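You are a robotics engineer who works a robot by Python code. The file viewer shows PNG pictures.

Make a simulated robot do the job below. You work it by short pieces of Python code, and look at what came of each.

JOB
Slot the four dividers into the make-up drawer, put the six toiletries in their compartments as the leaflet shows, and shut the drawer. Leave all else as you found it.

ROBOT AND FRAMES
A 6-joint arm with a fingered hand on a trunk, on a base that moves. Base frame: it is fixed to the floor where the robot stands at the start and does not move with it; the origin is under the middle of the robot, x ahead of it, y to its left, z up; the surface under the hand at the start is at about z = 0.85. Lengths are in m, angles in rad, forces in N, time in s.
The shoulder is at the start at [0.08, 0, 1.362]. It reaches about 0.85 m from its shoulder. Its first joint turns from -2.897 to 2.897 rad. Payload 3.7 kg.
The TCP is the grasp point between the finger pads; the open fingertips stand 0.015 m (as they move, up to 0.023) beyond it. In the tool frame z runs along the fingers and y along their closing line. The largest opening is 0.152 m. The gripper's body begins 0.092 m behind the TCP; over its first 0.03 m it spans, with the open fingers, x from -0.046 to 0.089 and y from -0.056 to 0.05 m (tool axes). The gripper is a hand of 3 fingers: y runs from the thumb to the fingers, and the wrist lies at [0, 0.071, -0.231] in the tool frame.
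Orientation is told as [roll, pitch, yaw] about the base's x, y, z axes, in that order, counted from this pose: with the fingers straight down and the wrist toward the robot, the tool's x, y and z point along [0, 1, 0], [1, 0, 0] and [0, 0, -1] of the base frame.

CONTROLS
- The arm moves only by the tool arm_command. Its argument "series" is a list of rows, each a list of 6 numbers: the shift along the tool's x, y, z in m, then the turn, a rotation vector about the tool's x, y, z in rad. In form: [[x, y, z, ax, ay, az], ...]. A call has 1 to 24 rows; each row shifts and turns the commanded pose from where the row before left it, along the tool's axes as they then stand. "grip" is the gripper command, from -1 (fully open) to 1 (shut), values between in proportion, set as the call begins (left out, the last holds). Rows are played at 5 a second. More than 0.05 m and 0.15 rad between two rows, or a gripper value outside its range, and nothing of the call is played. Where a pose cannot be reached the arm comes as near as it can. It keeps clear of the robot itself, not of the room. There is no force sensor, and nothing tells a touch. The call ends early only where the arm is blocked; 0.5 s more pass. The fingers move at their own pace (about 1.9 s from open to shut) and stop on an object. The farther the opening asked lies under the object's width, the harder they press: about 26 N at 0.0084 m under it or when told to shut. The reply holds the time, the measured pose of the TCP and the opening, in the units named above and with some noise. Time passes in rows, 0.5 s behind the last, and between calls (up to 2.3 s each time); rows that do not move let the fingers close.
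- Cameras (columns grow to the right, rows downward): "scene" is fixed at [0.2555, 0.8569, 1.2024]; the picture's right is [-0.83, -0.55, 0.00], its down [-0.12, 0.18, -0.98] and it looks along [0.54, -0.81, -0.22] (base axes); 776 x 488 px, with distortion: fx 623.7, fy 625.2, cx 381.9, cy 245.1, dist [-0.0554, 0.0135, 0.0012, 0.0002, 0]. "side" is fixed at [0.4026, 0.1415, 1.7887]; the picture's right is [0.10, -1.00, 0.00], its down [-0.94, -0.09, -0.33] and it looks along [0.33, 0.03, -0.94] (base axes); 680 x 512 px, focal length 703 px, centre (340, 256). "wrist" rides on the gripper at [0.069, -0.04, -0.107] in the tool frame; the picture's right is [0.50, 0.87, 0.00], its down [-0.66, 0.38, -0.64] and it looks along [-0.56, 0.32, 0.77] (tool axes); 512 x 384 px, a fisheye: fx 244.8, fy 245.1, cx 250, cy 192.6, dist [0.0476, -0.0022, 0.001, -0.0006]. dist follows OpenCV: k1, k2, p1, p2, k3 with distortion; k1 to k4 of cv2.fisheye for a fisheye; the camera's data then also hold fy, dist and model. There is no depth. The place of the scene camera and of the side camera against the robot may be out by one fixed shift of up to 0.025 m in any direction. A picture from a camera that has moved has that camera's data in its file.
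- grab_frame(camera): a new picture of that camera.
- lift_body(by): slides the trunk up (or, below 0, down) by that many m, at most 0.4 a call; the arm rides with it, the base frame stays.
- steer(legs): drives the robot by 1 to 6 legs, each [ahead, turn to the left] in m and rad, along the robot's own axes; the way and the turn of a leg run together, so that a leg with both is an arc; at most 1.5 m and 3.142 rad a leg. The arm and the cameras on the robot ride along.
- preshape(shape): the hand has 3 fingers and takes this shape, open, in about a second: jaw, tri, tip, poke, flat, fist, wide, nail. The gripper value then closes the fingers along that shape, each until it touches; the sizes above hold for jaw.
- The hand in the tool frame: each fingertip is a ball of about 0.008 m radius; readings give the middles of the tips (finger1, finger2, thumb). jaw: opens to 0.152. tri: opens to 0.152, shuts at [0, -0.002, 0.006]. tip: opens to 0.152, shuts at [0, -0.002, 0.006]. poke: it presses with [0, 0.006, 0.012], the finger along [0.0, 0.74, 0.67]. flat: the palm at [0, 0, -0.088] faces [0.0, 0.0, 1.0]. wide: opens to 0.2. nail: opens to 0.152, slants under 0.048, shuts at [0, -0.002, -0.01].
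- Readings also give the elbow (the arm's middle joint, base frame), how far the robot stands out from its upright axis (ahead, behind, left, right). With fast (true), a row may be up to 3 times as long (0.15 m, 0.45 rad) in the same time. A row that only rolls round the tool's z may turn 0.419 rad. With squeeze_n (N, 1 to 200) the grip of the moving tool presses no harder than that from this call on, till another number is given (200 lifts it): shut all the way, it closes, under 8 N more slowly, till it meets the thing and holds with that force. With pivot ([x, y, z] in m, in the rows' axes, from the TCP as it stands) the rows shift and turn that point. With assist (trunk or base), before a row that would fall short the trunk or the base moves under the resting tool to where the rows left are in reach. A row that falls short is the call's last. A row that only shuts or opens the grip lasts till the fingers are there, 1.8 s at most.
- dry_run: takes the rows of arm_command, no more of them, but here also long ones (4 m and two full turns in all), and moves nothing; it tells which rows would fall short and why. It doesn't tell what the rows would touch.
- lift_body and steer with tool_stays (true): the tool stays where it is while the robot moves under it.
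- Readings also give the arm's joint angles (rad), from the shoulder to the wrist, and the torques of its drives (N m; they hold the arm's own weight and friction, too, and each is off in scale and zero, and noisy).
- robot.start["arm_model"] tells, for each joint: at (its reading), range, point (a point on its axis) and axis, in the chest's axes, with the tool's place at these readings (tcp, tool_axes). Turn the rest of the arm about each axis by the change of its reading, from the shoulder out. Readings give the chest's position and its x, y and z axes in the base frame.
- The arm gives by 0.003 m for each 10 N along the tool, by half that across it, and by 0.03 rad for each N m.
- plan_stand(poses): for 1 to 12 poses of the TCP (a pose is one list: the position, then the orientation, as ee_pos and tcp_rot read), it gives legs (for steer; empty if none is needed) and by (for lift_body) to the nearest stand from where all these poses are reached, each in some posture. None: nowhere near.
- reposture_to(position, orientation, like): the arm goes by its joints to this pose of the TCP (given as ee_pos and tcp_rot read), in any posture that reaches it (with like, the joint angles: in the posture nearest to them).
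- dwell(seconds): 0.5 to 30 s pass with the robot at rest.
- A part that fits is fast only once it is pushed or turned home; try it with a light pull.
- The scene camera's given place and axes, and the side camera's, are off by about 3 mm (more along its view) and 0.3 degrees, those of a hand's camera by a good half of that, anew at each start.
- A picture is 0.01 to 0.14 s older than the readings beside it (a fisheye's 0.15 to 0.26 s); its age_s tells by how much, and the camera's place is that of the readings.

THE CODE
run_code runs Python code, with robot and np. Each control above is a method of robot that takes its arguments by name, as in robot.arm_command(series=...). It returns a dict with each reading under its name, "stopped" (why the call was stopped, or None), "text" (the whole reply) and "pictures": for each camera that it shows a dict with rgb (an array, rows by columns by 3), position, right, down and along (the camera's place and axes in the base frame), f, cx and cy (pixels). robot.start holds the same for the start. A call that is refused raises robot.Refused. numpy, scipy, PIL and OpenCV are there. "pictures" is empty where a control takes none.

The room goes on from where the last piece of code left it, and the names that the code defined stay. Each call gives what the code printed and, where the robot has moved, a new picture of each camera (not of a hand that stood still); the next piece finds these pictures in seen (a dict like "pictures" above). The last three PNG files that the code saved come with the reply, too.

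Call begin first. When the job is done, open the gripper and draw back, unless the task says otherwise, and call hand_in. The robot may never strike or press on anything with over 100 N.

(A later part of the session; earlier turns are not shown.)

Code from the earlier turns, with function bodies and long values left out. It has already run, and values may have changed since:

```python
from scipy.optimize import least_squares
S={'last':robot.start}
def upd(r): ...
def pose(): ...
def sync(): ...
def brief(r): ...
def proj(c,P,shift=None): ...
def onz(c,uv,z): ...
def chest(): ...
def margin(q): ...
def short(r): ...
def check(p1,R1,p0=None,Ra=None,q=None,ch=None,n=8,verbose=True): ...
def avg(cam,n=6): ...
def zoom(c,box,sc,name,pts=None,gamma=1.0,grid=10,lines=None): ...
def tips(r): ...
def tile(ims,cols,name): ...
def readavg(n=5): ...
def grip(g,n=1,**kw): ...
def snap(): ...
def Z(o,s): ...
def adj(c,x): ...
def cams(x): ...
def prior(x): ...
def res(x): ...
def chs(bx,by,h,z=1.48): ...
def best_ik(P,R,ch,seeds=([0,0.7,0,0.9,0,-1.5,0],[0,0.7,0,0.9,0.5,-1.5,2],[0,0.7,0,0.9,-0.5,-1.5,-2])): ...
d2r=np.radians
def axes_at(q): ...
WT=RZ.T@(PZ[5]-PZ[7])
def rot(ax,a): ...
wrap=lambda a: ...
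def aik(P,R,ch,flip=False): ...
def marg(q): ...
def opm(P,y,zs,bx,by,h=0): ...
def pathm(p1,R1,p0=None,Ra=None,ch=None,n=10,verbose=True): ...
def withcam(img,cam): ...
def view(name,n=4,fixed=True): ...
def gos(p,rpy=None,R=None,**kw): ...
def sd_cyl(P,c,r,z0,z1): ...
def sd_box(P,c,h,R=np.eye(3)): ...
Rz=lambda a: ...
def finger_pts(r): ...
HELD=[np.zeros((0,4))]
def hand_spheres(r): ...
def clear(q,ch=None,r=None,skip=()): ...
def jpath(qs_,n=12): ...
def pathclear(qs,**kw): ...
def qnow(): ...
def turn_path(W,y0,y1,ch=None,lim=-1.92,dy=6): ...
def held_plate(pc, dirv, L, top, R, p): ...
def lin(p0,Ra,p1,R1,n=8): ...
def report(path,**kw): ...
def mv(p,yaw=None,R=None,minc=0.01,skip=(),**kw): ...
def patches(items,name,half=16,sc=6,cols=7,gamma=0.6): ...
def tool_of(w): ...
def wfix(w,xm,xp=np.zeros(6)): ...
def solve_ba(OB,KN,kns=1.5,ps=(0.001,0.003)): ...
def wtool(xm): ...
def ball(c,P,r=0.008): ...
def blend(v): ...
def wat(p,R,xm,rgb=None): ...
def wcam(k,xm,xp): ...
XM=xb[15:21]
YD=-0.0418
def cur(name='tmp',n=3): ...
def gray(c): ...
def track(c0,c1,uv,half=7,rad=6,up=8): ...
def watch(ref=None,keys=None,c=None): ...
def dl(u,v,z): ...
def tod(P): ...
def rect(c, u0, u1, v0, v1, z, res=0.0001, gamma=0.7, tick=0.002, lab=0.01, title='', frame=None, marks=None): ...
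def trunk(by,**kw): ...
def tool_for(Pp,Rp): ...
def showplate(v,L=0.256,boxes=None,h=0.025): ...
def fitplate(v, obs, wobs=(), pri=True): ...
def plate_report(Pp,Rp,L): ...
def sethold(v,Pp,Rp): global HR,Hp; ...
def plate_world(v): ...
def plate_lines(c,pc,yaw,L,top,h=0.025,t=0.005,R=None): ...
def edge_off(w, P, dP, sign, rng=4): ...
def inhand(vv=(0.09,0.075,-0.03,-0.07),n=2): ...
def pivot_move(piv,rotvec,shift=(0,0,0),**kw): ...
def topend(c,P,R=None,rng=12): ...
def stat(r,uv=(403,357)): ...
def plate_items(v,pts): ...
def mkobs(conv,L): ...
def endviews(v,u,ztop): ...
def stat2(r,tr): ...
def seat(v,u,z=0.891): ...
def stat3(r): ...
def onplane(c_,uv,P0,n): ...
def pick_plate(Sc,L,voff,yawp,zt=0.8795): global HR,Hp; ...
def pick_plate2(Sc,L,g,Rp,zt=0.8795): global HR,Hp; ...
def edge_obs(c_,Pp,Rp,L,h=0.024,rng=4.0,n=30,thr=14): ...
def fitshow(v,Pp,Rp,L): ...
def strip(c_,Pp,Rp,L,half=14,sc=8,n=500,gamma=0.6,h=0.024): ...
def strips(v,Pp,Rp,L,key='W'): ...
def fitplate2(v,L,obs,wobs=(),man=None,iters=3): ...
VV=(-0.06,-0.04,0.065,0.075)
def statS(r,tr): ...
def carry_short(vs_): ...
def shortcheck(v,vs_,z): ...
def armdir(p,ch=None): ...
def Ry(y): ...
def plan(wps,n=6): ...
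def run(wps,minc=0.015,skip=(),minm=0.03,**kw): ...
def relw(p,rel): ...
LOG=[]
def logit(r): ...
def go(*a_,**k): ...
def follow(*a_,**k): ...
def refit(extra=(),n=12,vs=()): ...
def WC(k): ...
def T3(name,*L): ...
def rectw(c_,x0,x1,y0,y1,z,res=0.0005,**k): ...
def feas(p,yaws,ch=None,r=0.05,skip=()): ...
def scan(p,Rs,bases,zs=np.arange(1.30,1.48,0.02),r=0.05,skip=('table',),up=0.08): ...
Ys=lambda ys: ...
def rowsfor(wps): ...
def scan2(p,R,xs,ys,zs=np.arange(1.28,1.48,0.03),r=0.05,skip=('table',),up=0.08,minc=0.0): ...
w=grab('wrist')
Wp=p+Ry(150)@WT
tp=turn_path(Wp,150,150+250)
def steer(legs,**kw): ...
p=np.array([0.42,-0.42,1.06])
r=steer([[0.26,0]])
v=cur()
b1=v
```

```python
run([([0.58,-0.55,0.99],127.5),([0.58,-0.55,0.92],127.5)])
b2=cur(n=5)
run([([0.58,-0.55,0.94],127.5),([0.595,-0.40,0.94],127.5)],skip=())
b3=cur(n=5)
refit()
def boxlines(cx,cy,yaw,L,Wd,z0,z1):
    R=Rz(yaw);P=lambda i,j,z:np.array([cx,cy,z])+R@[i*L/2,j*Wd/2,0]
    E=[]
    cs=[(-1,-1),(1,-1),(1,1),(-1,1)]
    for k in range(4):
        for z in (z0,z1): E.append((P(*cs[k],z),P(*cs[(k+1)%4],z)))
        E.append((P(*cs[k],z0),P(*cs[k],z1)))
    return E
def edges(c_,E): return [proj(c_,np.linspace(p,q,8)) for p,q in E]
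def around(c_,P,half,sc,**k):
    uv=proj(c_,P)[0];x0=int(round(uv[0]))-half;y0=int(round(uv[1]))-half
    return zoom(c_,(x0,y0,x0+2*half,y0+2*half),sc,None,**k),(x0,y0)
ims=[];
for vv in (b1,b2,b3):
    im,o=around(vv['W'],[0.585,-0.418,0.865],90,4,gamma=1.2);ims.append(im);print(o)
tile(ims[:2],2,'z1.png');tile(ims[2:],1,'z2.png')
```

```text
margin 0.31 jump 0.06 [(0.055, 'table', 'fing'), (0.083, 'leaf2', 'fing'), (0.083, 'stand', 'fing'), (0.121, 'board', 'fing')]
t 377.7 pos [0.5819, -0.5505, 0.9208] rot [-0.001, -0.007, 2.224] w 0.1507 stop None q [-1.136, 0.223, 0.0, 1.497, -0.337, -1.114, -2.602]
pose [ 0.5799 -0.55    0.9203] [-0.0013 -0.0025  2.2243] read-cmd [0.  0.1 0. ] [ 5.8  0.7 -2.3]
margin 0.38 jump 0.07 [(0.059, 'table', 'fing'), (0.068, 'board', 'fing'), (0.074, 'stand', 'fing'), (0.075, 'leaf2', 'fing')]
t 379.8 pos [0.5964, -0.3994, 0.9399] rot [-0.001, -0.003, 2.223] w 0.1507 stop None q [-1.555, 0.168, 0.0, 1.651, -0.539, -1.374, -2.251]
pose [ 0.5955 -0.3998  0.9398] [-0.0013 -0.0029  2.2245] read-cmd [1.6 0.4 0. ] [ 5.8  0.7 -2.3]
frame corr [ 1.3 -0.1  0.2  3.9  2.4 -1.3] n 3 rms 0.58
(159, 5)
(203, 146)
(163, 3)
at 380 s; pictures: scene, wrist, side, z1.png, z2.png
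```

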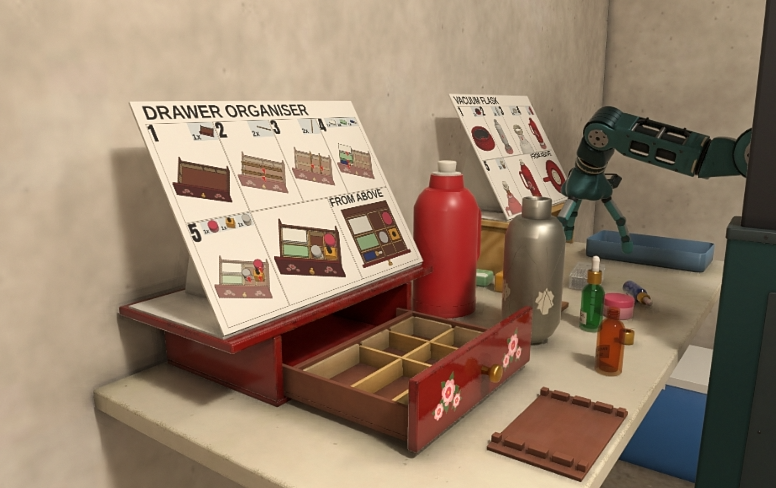

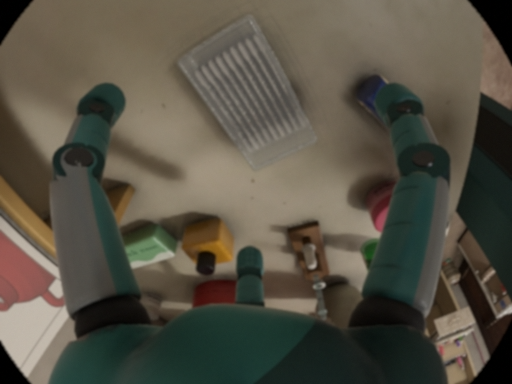

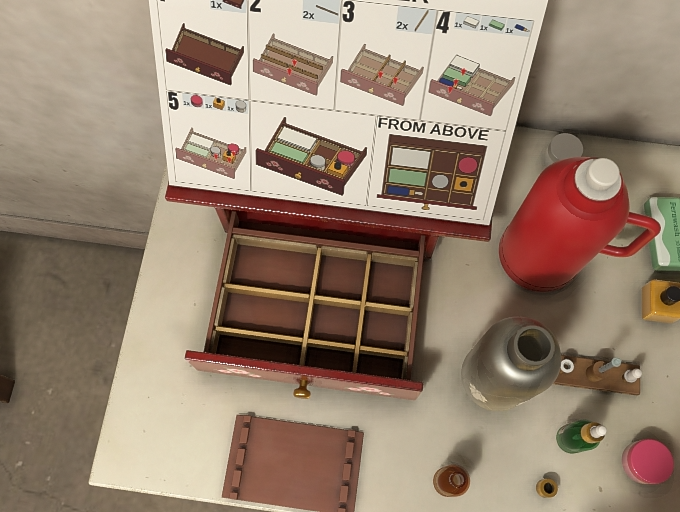

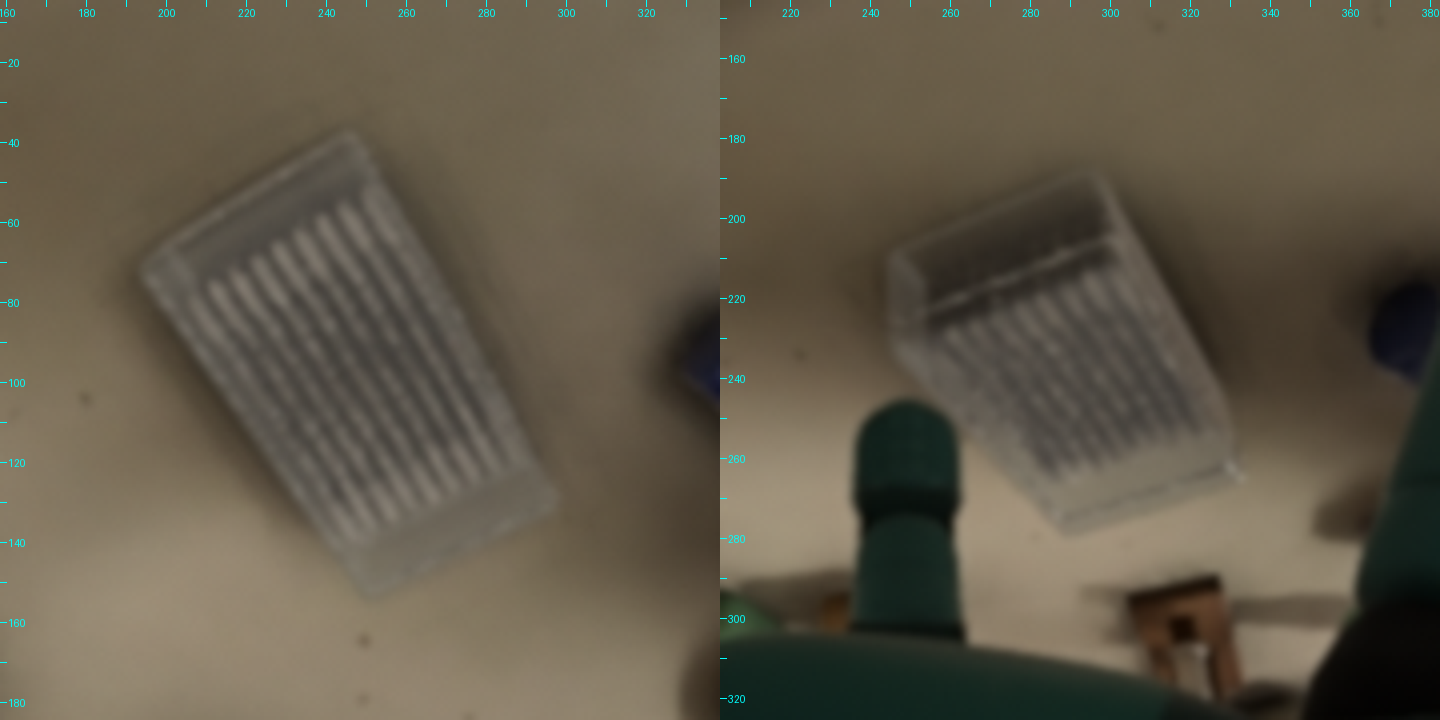

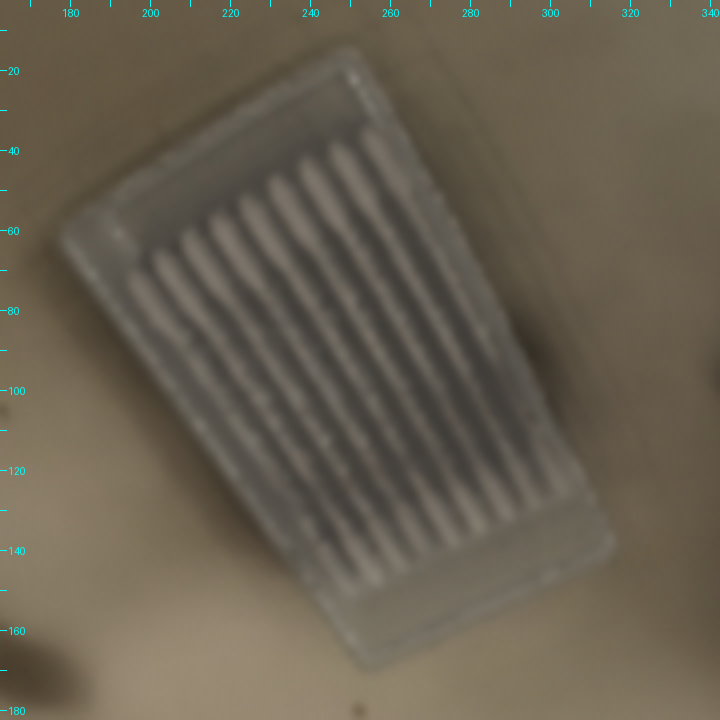

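```python
def reblend(v,lg):
    v['cp'],v['cR']=lg[0],lg[1];p,R=blend(v);v['b']=(p,R);v['W']=wat(p,R,XM,v['w']['rgb']);v['T']=p+np.array(v['r']['fingertips'])@R.T
for vv,lg in zip((b1,b2,b3),LOG[-3:]): reblend(vv,lg)
z1_,z2_,z3_=Z((159,5),4),Z((203,146),4),Z((163,3),4)
ob=[(b1,(-1,-1,1),z1_(135,268)),(b1,(-1,1,1),z1_(352,125)),(b1,(1,1,1),z1_(565,508)),(b1,(1,-1,1),z1_(367,605)),
(b2,(-1,-1,1),z2_(893-720,345)),(b2,(-1,1,1),z2_(1120-720,238)),(b2,(1,1,1),z2_(1247-720,482)),(b2,(1,-1,1),z2_(1062-720,540)),(b2,(-1,-1,0),z2_(885-720,255)),(b2,(-1,1,0),z2_(1105-720,166)),
(b3,(-1,-1,1),z3_(53,235)),(b3,(-1,1,1),z3_(355,40)),(b3,(1,1,1),z3_(622,548)),(b3,(1,-1,1),z3_(366,677))]
def fitbox(ob,x0):
    def res(x):
        R=Rz(x[2]);return np.concatenate([proj(vv['W'] if 'W' in vv else vv,np.array([x[0],x[1],0.85+k[2]*x[5]])+R@[k[0]*x[3]/2,k[1]*x[4]/2,0])[0]-uv for vv,k,uv in ob])
    s_=least_squares(res,x0,x_scale=[.001,.001,.01,.001,.001,.001],loss='soft_l1');print(s_.x.round(4),np.degrees(s_.x[2]),s_.fun.round(1));return s_.x
BX=fitbox(ob,[0.585,-0.418,d2r(97.5),0.105,0.058,0.03])
E=boxlines(BX[0],BX[1],BX[2],BX[3],BX[4],0.85,0.85+BX[5])
tile([around(vv['W'],[0.585,-0.418,0.865],90,4,gamma=0.9,lines=edges(vv['W'],E))[0] for vv in (b2,b3)],2,'z1.png')
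tile([around(c_,[0.585,-0.418,0.865],30,10,gamma=0.9,lines=l_)[0] for c_,l_ in ((b2['SC'],None),(b2['SC'],edges(b2['SC'],E)))],2,'z2.png')
```

```text
[ 0.5859 -0.4172  1.6991  0.1057  0.0583  0.0333] 97.35037096224711 [ 0.2  0.1  1.3  1.7 -0.3 -0.1  0.1 -0.7 -2.5 -0.3 -0.2  3.4  0.4 -1.2  0.6 -0.9  0.  -2.8 -2.2 -3.1 -0.6 -0.1  0.4  0.3  0.6  2.2 -0.1 -0.2]
at 380 s; pictures: z1.png, z2.png
```

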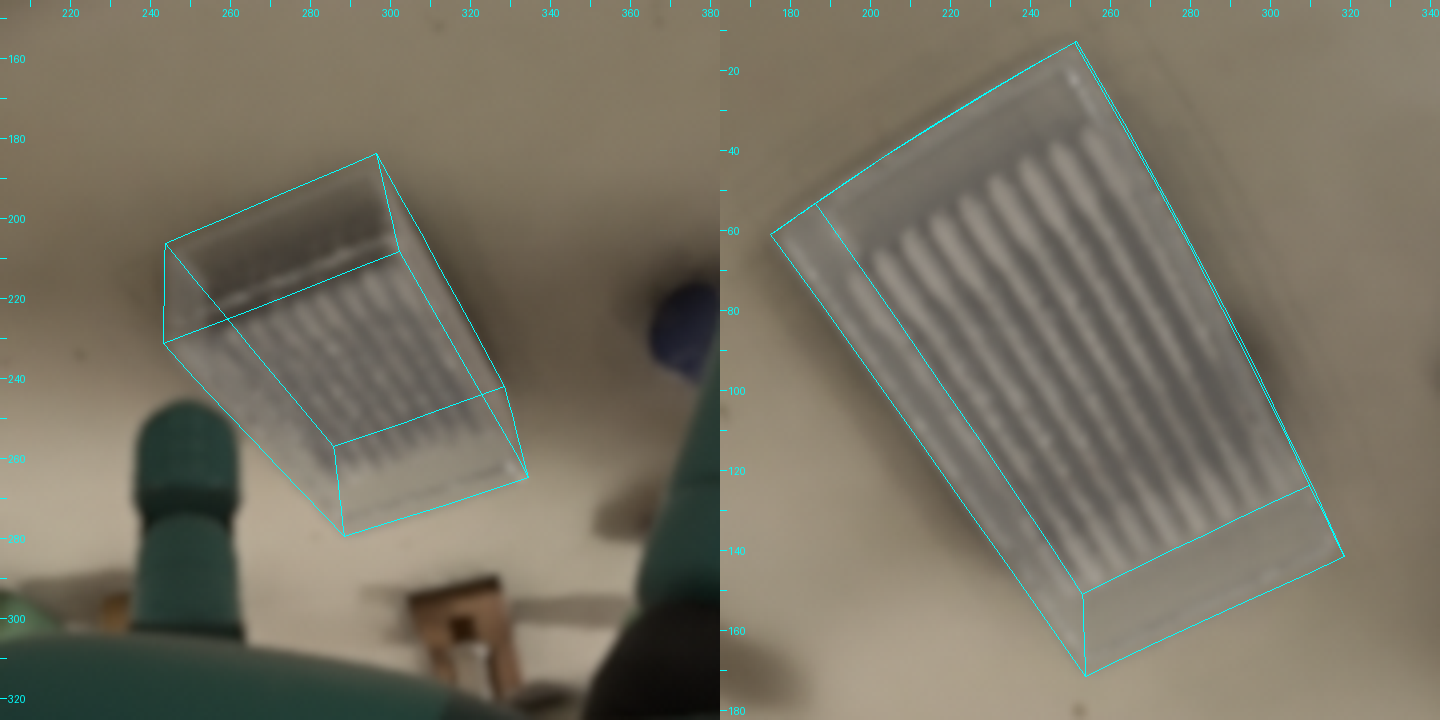

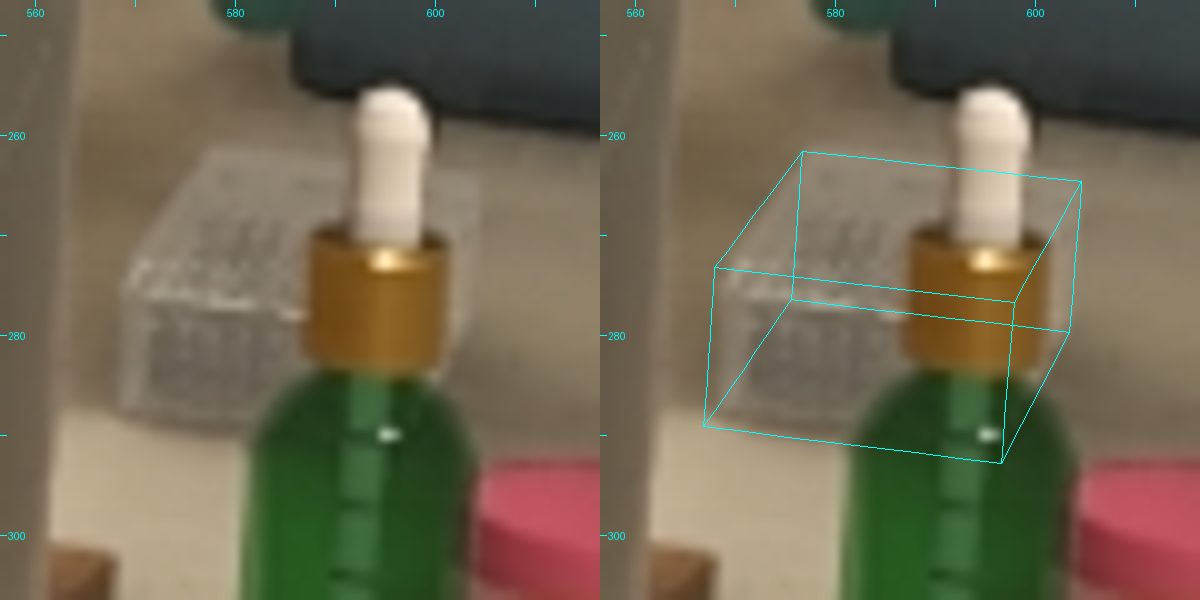

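```python
grip(-0.05,squeeze_n=12);grip(-0.4)
yb=np.degrees(BX[2])-90+120;print(yb)
dirv=lambda deg:np.array([np.cos(d2r(deg)),np.sin(d2r(deg)),0])
PB=np.array([BX[0],BX[1],0.880])-0.0122*dirv(yb+60);print(PB)
run([(PB+[0,0,0.04],yb)]);
run([(PB,yb)],skip=('table',),step=0.01)
v=cur();print(v['T'])
E=boxlines(BX[0],BX[1],BX[2],0.104,0.057,0.85,0.881)
zoom(v['W'],(60,0,460,300),3,'z1.png',gamma=0.7,lines=edges(v['W'],E)+[ball(v['W'],t) for t in v['T']])
```

```text
w 0.0807 [[0.0408, 0.0239, 0.0058], [-0.0414, 0.0241, 0.0056], [0.0, -0.0501, 0.0057]] None
w 0.1034 [[0.0529, 0.0315, 0.0053], [-0.053, 0.0311, 0.0064], [0.0001, -0.0614, 0.0057]] None
127.35037096224711
[ 0.598  -0.4157  0.88  ]
margin 0.58 jump 0.02 [(0.055, 'table', 'fing'), (0.08, 'stand', 'fing'), (0.081, 'leaf2', 'fing'), (0.087, 'board', 'fing')]
t 383.9 pos [0.5995, -0.4149, 0.9199] rot [-0.002, 0.002, 2.224] w 0.1035 stop None q [-1.515, 0.169, 0.0, 1.569, -0.536, -1.281, -2.244]
margin 0.51 jump 0.03 [(0.078, 'stand', 'palm'), (0.08, 'leaf2', 'palm'), (0.095, 'board', 'fing'), (0.164, 'thandle', 'fing')]
t 385.0 pos [0.5975, -0.4133, 0.8796] rot [0.0, 0.004, 2.224] w 0.1035 stop None q [-1.515, 0.171, 0.0, 1.412, -0.567, -1.15, -2.157]
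pose [ 0.5976 -0.4146  0.8799] [-0.0013  0.0019  2.2235] read-cmd [-0.5  2.5  0. ] [-2.  -4.   1.3]
[[ 0.5364 -0.4217  0.8744]
 [ 0.6208 -0.3577  0.8735]
 [ 0.6348 -0.4635  0.8743]]
at 386 s; pictures: scene, wrist, side, z1.png
```

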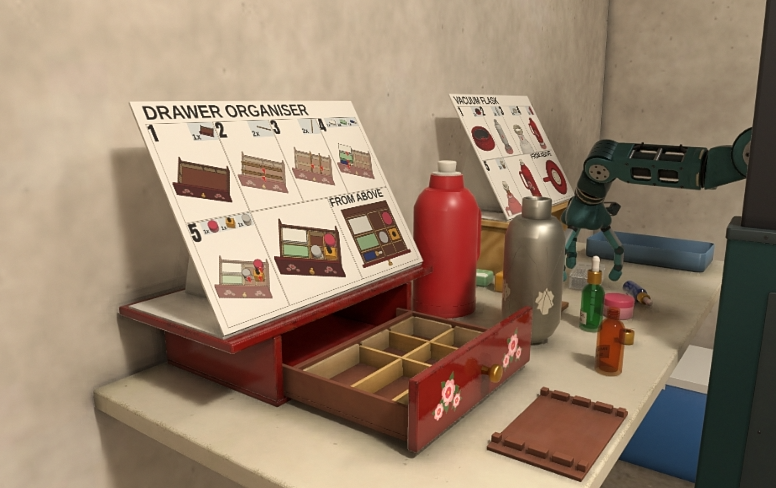

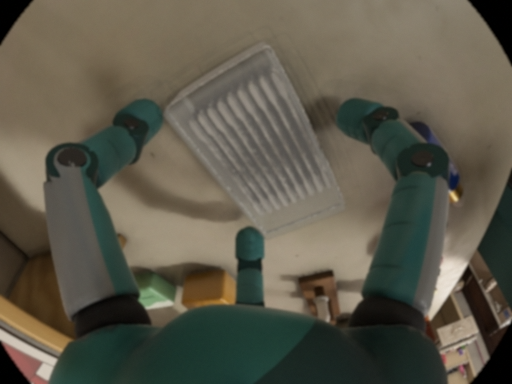

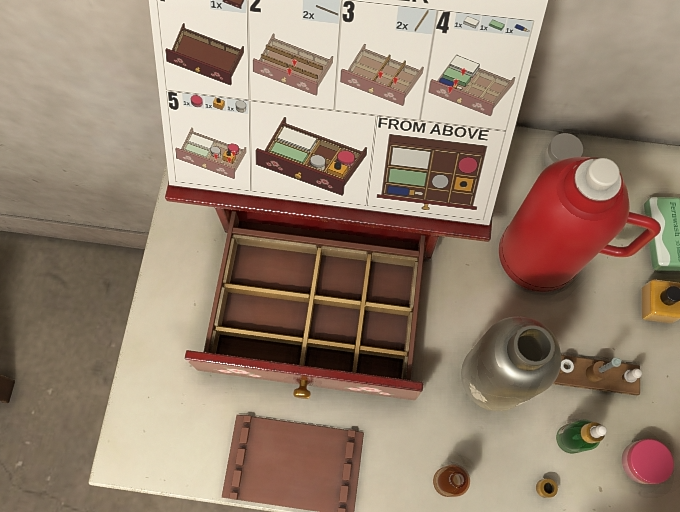

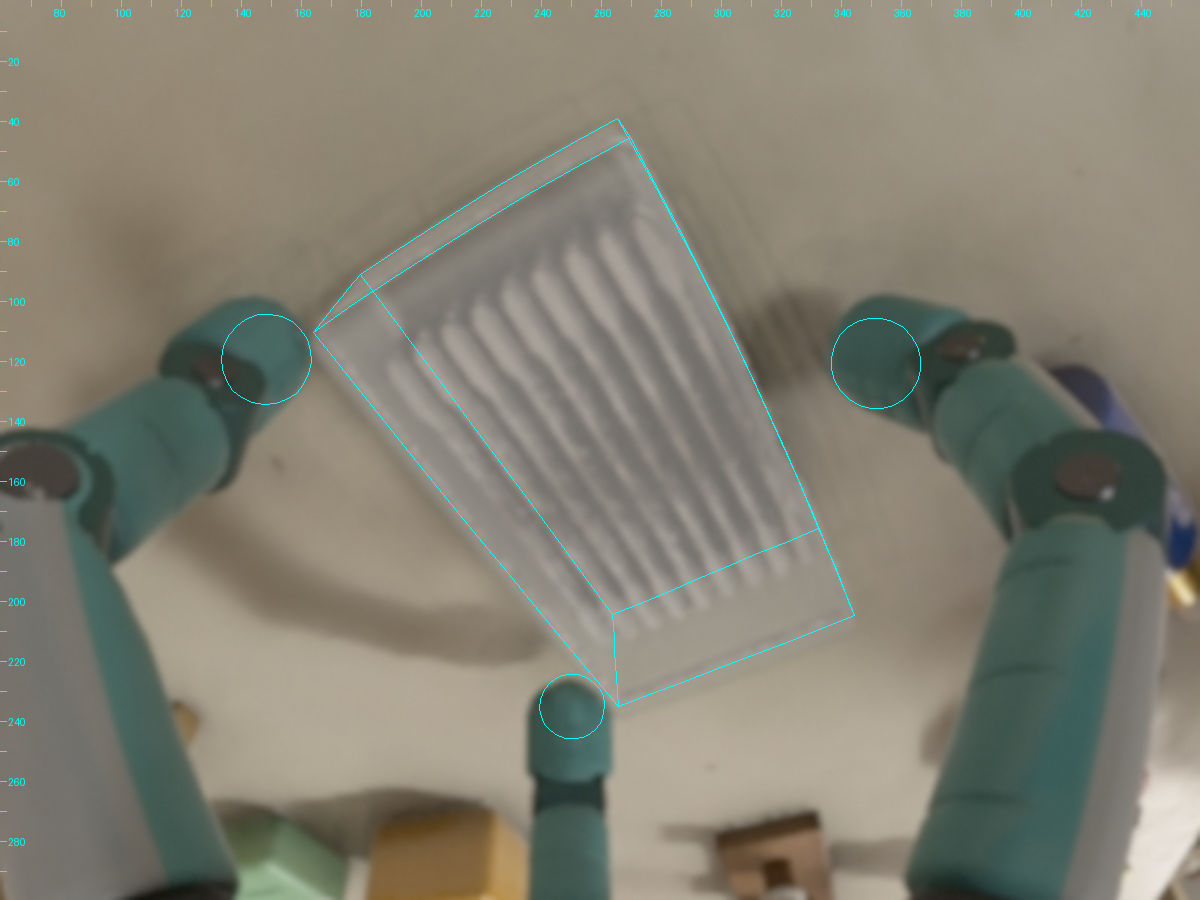

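```python
grip(-0.12);grip(0.06,n=2)
v0=cur()
run([(PB+[0,0,0.02],yb)],skip=('table',),step=0.007)
v=cur();print(v['r']['fingertips'],v['r']['gripper_width'])
E1=[(p+[0,0,0.02],q+[0,0,0.02]) for p,q in E]
tile([zoom(vv['W'],(110,10,390,270),2.5,None,gamma=0.7,lines=edges(vv['W'],E_)+[ball(vv['W'],t) for t in vv['T']]) for vv,E_ in((v0,E),(v,E1))],2,'z1.png')
```

```text
w 0.085 [[0.0446, 0.0249, 0.005], [-0.0439, 0.0248, 0.0064], [-0.0004, -0.052, 0.0061]] None
w 0.0726 [[0.0431, 0.0251, 0.0067], [-0.0342, 0.0195, 0.0051], [0.0003, -0.0431, 0.0062]] None
pose [ 0.5976 -0.4146  0.8798] [-0.0013  0.0018  2.2235] read-cmd [-0.5  2.5  0. ] [-2.  -4.   1.3]
margin 0.51 jump 0.01 [(0.079, 'stand', 'palm'), (0.08, 'leaf2', 'palm'), (0.1, 'board', 'fing'), (0.17, 'thandle', 'fing')]
t 389.9 pos [0.597, -0.4139, 0.9001] rot [-0.002, 0.004, 2.224] w 0.0736 stop None q [-1.518, 0.166, 0.0, 1.499, -0.552, -1.218, -2.199]
pose [ 0.5974 -0.4148  0.8997] [-0.0014  0.0017  2.2239] read-cmd [-1.   1.6  0. ] [-2.  -4.   1.3]
[[0.0431, 0.0251, 0.0067], [-0.0352, 0.0198, 0.0055], [-0.0004, -0.042, 0.0063]] 0.0722
at 390 s; pictures: scene, wrist, side, z1.png
```

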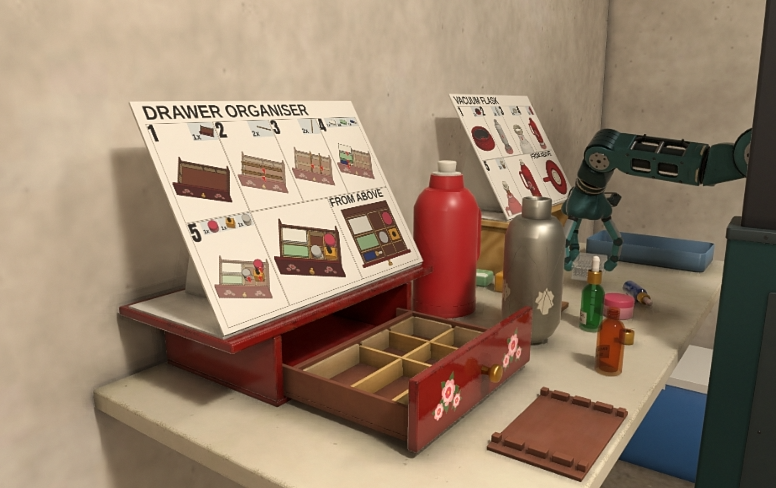

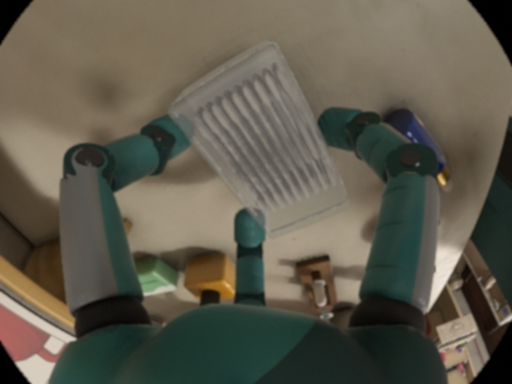

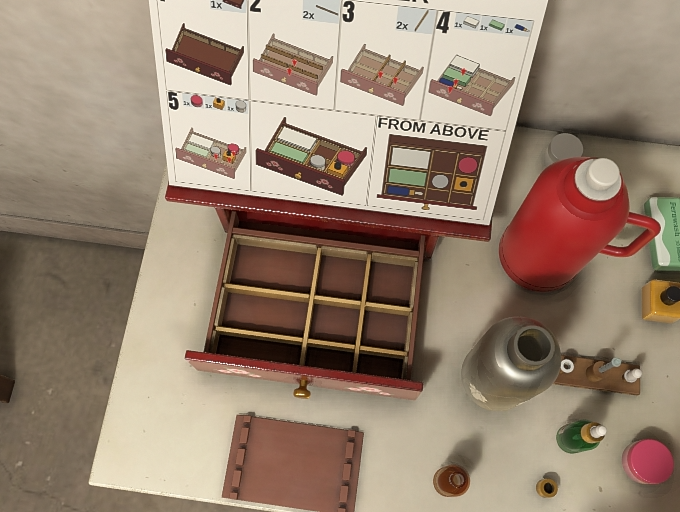

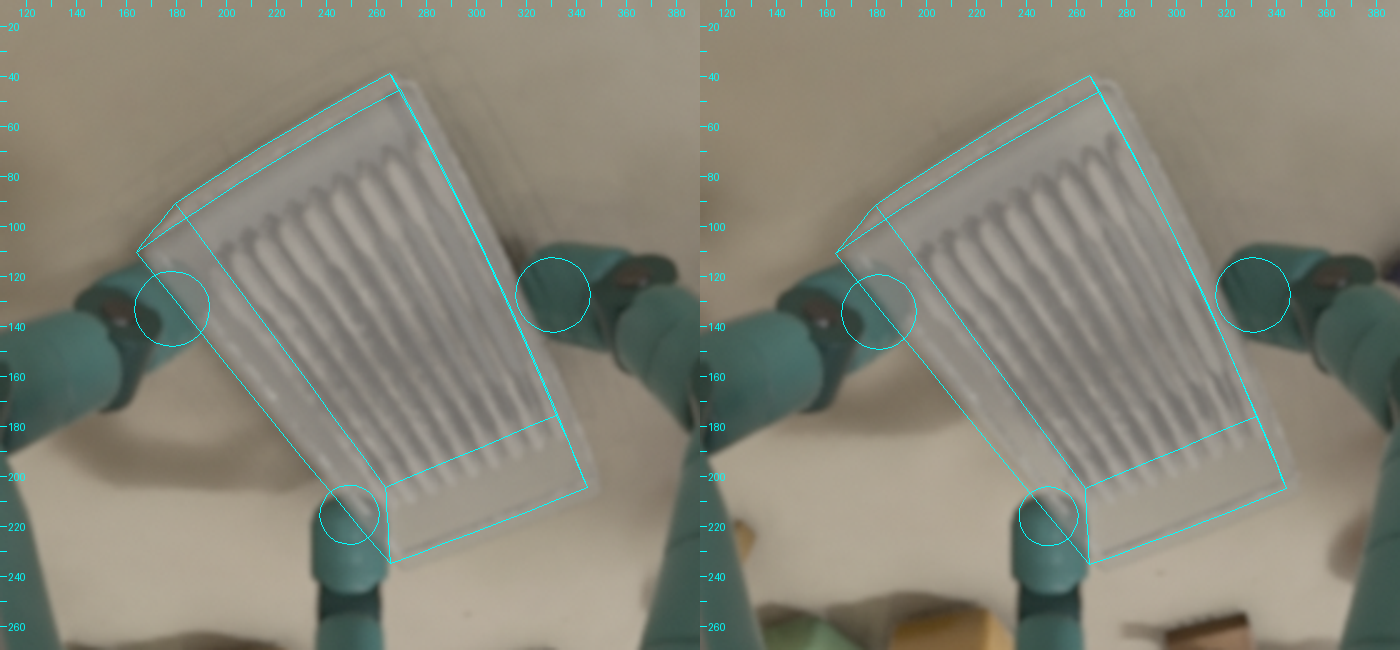

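```python
def held_box(cw,yaw,L,Wd,H,p=None,R=None):
    p=S['cp'] if p is None else p;R=S['cR'] if R is None else R
    o=[]
    for i in (-1,0,1):
        for j in (-1,1):
            P=np.array(cw)+Rz(yaw)@[i*(L/2-0.005),j*(Wd/2-0.005),-H/2+0.006];o.append(list(R.T@(P-p))+[0.007])
    HELD[0]=o
held_box([BX[0]-0.002,BX[1],0.8855],BX[2],0.104,0.057,0.031)
def basepose():
    return np.array(S['last']['robot x, y, heading'])
def drive_check(legs,q=None,b0=None,z=None):
    q=qnow() if q is None else q;x,y,h=basepose() if b0 is None else b0;z=z or chest()[0][2];best={};cmax=-9
    for d,t in legs:
        n=max(2,int(abs(d)/0.02+abs(t)/0.04))
        for k in range(n):
            x+=d/n*np.cos(h+t/n/2);y+=d/n*np.sin(h+t/n/2);h+=t/n
            ch=chs(x,y,h,z)
            for dd,nm,l in clear(q,ch=ch):
                if nm not in best or dd<best[nm][0]: best[nm]=(dd,nm,l)
            for cx_,cy_ in((-0.07,0.1),(-0.07,-0.1),(-0.17,0.1),(-0.17,-0.1)):
                P=ch[0]+ch[1]@[cx_,cy_,0];cmax=max(cmax,P[0]-(0.352+0.041*(P[1]+0.47)))
    print('end',np.round([x,y,np.degrees(h)],3),'column gap %.3f'%-cmax,sorted(best.values())[:4]);return sorted(best.values())[0][0],-cmax
run([(PB+[0,0,0.10],yb)],skip=('table',),step=0.02)
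for P_ in ([0.5,-0.55,1.13],[0.45,-0.6,1.12],[0.42,-0.62,1.10]):
    R=Ry(armdir(P_)+150);q=aik(P_,R,chest());print(P_,armdir(P_),marg(q));drive_check([[-0.64,0]],q)
```

```text
margin 0.53 jump 0.05 [(0.084, 'stand', 'fing'), (0.085, 'leaf2', 'fing'), (0.103, 'board', 'fing'), (0.17, 'thandle', 'fing')]
t 391.7 pos [0.5972, -0.413, 0.9786] rot [-0.002, 0.006, 2.224] w 0.0731 stop None q [-1.52, 0.188, 0.0, 1.773, -0.517, -1.475, -2.351]
[0.5, -0.55, 1.13] -35.072638926419074 0.051897933484784664
end [  0.198   0.38  -89.725] column gap 0.064 [(0.021, 'flask', 'held'), (0.122, 'green', 'held'), (0.149, 'amber', 'held'), (0.159, 'front', 'held')]
[0.45, -0.6, 1.12] -46.156666014065244 0.07879299047155475
end [  0.198   0.38  -89.725] column gap 0.064 [(0.045, 'flask', 'fing'), (0.112, 'green', 'held'), (0.139, 'amber', 'held'), (0.16, 'front', 'held')]
[0.42, -0.62, 1.1] -51.850729861409334 0.1445967337276799
end [  0.198   0.38  -89.725] column gap 0.064 [(0.059, 'flask', 'fing'), (0.099, 'green', 'held'), (0.119, 'amber', 'held'), (0.154, 'front', 'held')]
at 392 s; pictures: scene, wrist, side
```

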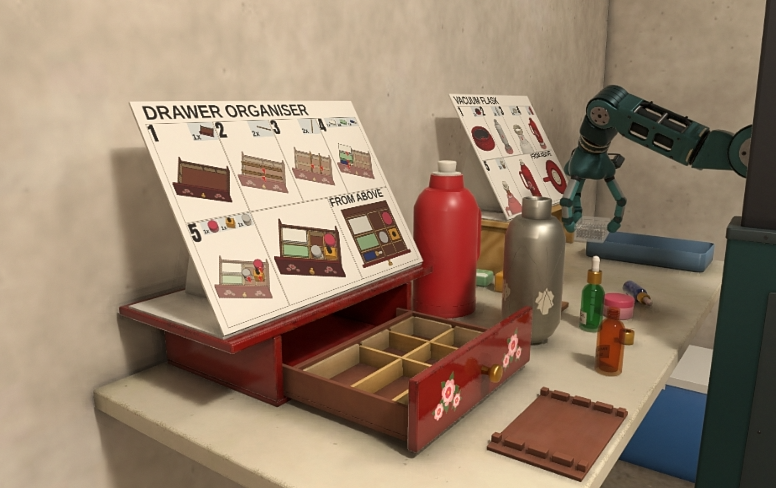

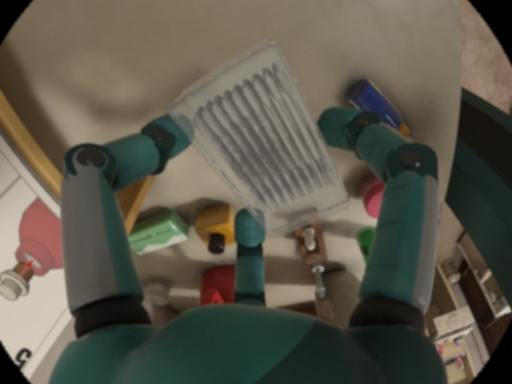

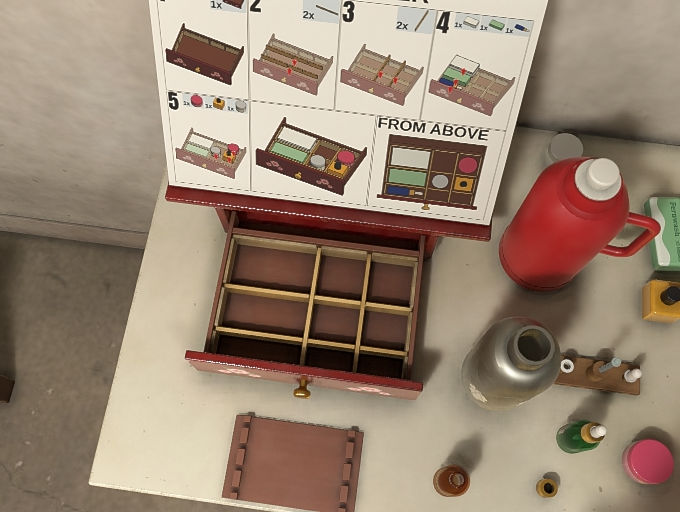

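```python
print([onz(w,np.array(uv)/2,0.0).round(2) for uv in ((388,318),(503,320),(690,372),(770,265))])
P_=[0.41,-0.63,1.10]
run([([0.52,-0.5,1.06],120),relw(P_,150)])
cl=drive_check([[-0.60,0]])
assert cl[0]>0.04
r=steer([[-0.60,0]])
```

```text
[array([0.61, 1.14, 0.  ]), array([0.12, 1.16, 0.  ]), array([-0.86,  1.64,  0.  ]), array([-0.87,  0.73,  0.  ])]
margin 0.15 jump 0.08 [(0.109, 'stand', 'fing'), (0.11, 'leaf2', 'fing'), (0.112, 'table', 'held'), (0.133, 'board', 'held')]
t 394.2 pos [0.4098, -0.6293, 1.1012] rot [0.002, 0.0, 1.677] w 0.0731 stop None q [-0.744, 0.225, 0.0, 2.255, -0.412, -1.864, -2.749]
end [  0.198   0.34  -89.725] column gap 0.064 [(0.067, 'flask', 'fing'), (0.101, 'green', 'held'), (0.119, 'amber', 'held'), (0.164, 'front', 'held')]
t 397.4 pos [0.4094, -0.0307, 1.1005] rot [0.001, 0.005, 1.68] w 0.0731 stop None q [-0.745, 0.225, 0.0, 2.257, -0.414, -1.864, -2.751]
base [0.1963, 0.3346, -1.565] chest [0.1965, 0.3393, 1.4704] [0.448, 0.268, 0.304, 0.304]
at 397 s; pictures: scene, wrist, side
```

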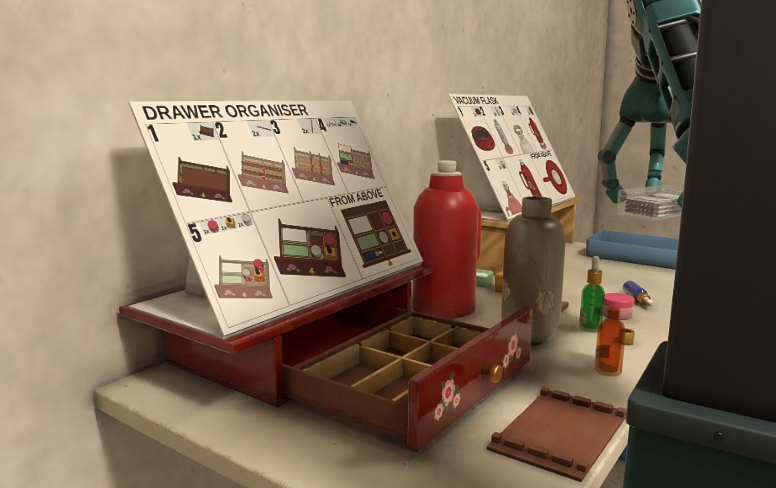

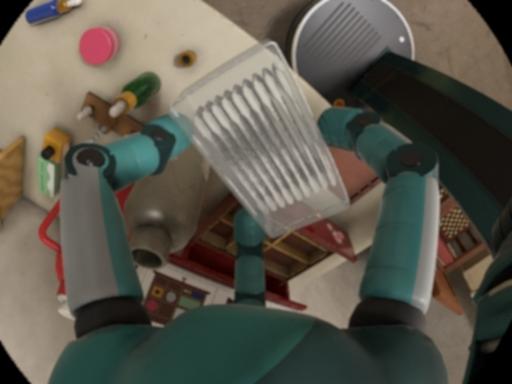

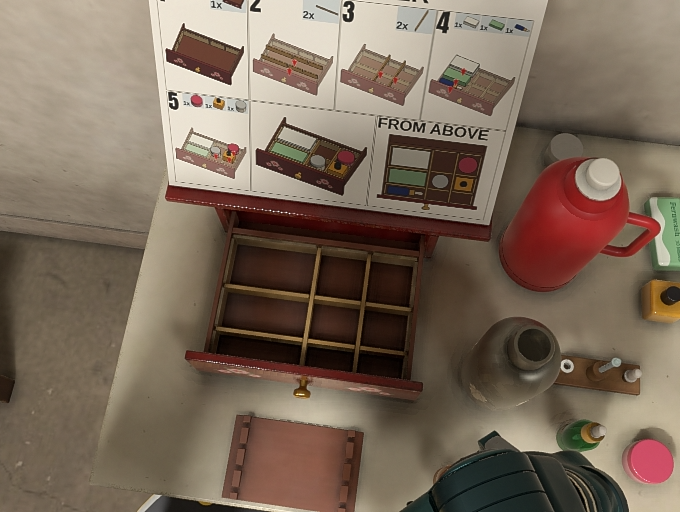

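```python
yd=np.degrees(YD)
run([([0.44,0.06,1.10],115),([0.56,0.22,1.06],yd+120),(dl(0.036+0.014,0.067,1.0),yd+120)])
run([(dl(0.036+0.014,0.067,0.955),yd+120)],step=0.015)
refit()
v=cur(n=5)
UU=[-0.097,-0.0617,-0.0567,-0.002,0.003,0.0688];VV=[0.124,0.010,0.005,-0.060,-0.065,-0.124]
def grid(z=0.891):
    E=[(dl(u,VV[0],z),dl(u,VV[-1],z)) for u in UU]+[(dl(UU[0],v_,z),dl(UU[-1],v_,z)) for v_ in VV];return E
def edges(c_,E,n=16): return [proj(c_,np.linspace(p,q,n)) for p,q in E]
zoom(v['W'],(110,10,390,270),4,'z1.png',gamma=0.6)
im,o=around(v['SC'],dl(0.036,0.067,0.92),70,8,gamma=0.6,lines=[ball(v['SC'],t) for t in v['T']]);im.save('z2.png');print(o)
im,o=around(v['SD'],dl(0.036,0.067,0.92),80,7,gamma=0.6,lines=[ball(v['SD'],t) for t in v['T']]);im.save('z3.png');print(o)
```

```text
margin 0.11 jump 0.18 [(0.033, 'cab', 'fing'), (0.037, 'leaf', 'fing'), (0.07, 'front', 'held'), (0.072, 'flask', 'fing')]
t 400.8 pos [0.7029, 0.2567, 1.0015] rot [0.0, -0.004, 2.053] w 0.0731 stop None q [-1.696, 0.578, 0.0, 1.232, -0.646, -1.539, -1.988]
margin 0.33 jump 0.03 [(0.011, 'cab', 'fing'), (0.017, 'leaf', 'fing'), (0.074, 'table', 'held'), (0.092, 'front', 'fing')]
Traceback (most recent call last):
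  File "code96", line 3, in <module>
    run([(dl(0.036+0.014,0.067,0.955),yd+120)],step=0.015)
    ~~~^^^^^^^^^^^^^^^^^^^^^^^^^^^^^^^^^^^^^^^^^^^^^^^^^^^
  File "code73", line 12, in run
    if m<minm or pc[0][0]<minc or np.abs(np.diff(qs,axis=0)).max()>1.5: raise RuntimeError('refused by my check')
                                                                        ^^^^^^^^^^^^^^^^^^^^^^^^^^^^^^^^^^^^^^^^^
RuntimeError: refused by my check
at 401 s; pictures: scene, wrist, side
```

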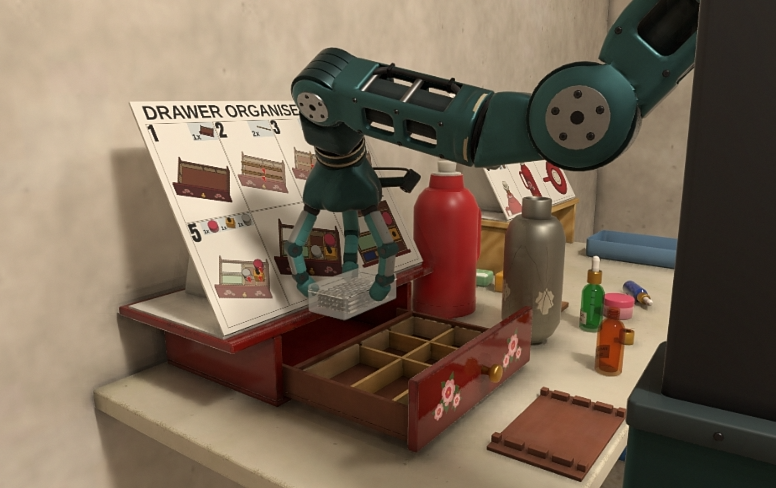

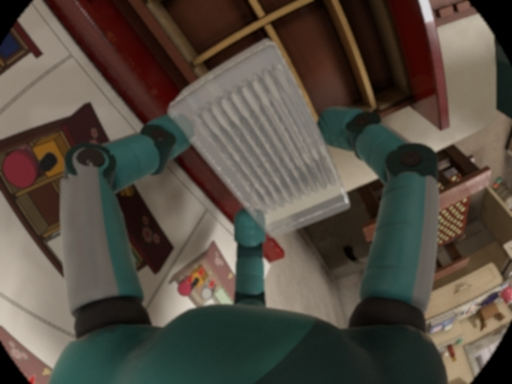

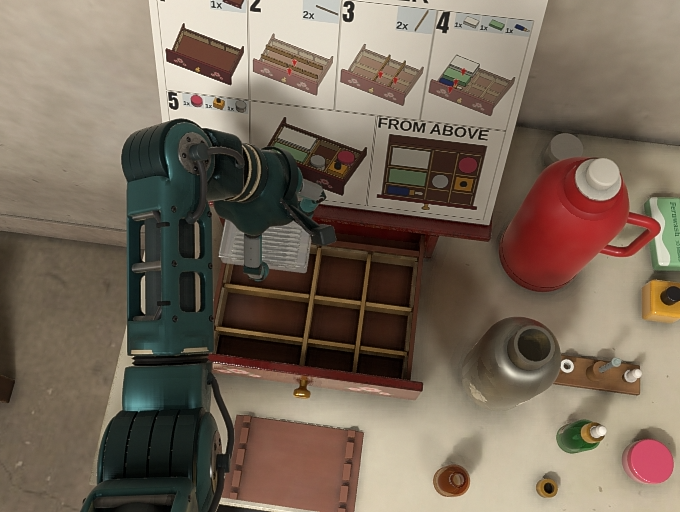

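```python
refit()
v=cur(n=5)
UU=[-0.097,-0.0617,-0.0567,-0.002,0.003,0.0688];VV=[0.124,0.010,0.005,-0.060,-0.065,-0.124]
def grid(z=0.891):
    E=[(dl(u,VV[0],z),dl(u,VV[-1],z)) for u in UU]+[(dl(UU[0],v_,z),dl(UU[-1],v_,z)) for v_ in VV];return E
def edges(c_,E,n=16): return [proj(c_,np.linspace(p,q,n)) for p,q in E]
zoom(v['W'],(130,0,390,260),4,'z1.png',gamma=0.7,lines=edges(v['W'],grid()))
im,o=around(v['SC'],dl(0.036,0.067,0.985),60,9,gamma=0.7,lines=[ball(v['SC'],t) for t in v['T']]);im.save('z2.png');print(o)
im,o=around(v['SD'],dl(0.036,0.067,0.985),60,9,gamma=0.7,lines=[ball(v['SD'],t) for t in v['T']]);im.save('z3.png');print(o)
print([tod(t).round(4) for t in v['T']])
```

```text
frame corr [-2.9 -1.5  1.5  3.5  1.9  0.4] n 1 rms 0.00
pose [0.7035 0.2567 1.0002] [-0.0011 -0.0042  2.0527] read-cmd [ 1.6 -0.8 -2.2] [0. 0. 0.]
(291, 235)
(205, 182)
[array([-0.0021,  0.0657,  0.9936]), array([0.069 , 0.1008, 0.9951]), array([0.0695, 0.0277, 0.9941])]
at 401 s; pictures: scene, wrist, side, z1.png, z2.png, z3.png
```

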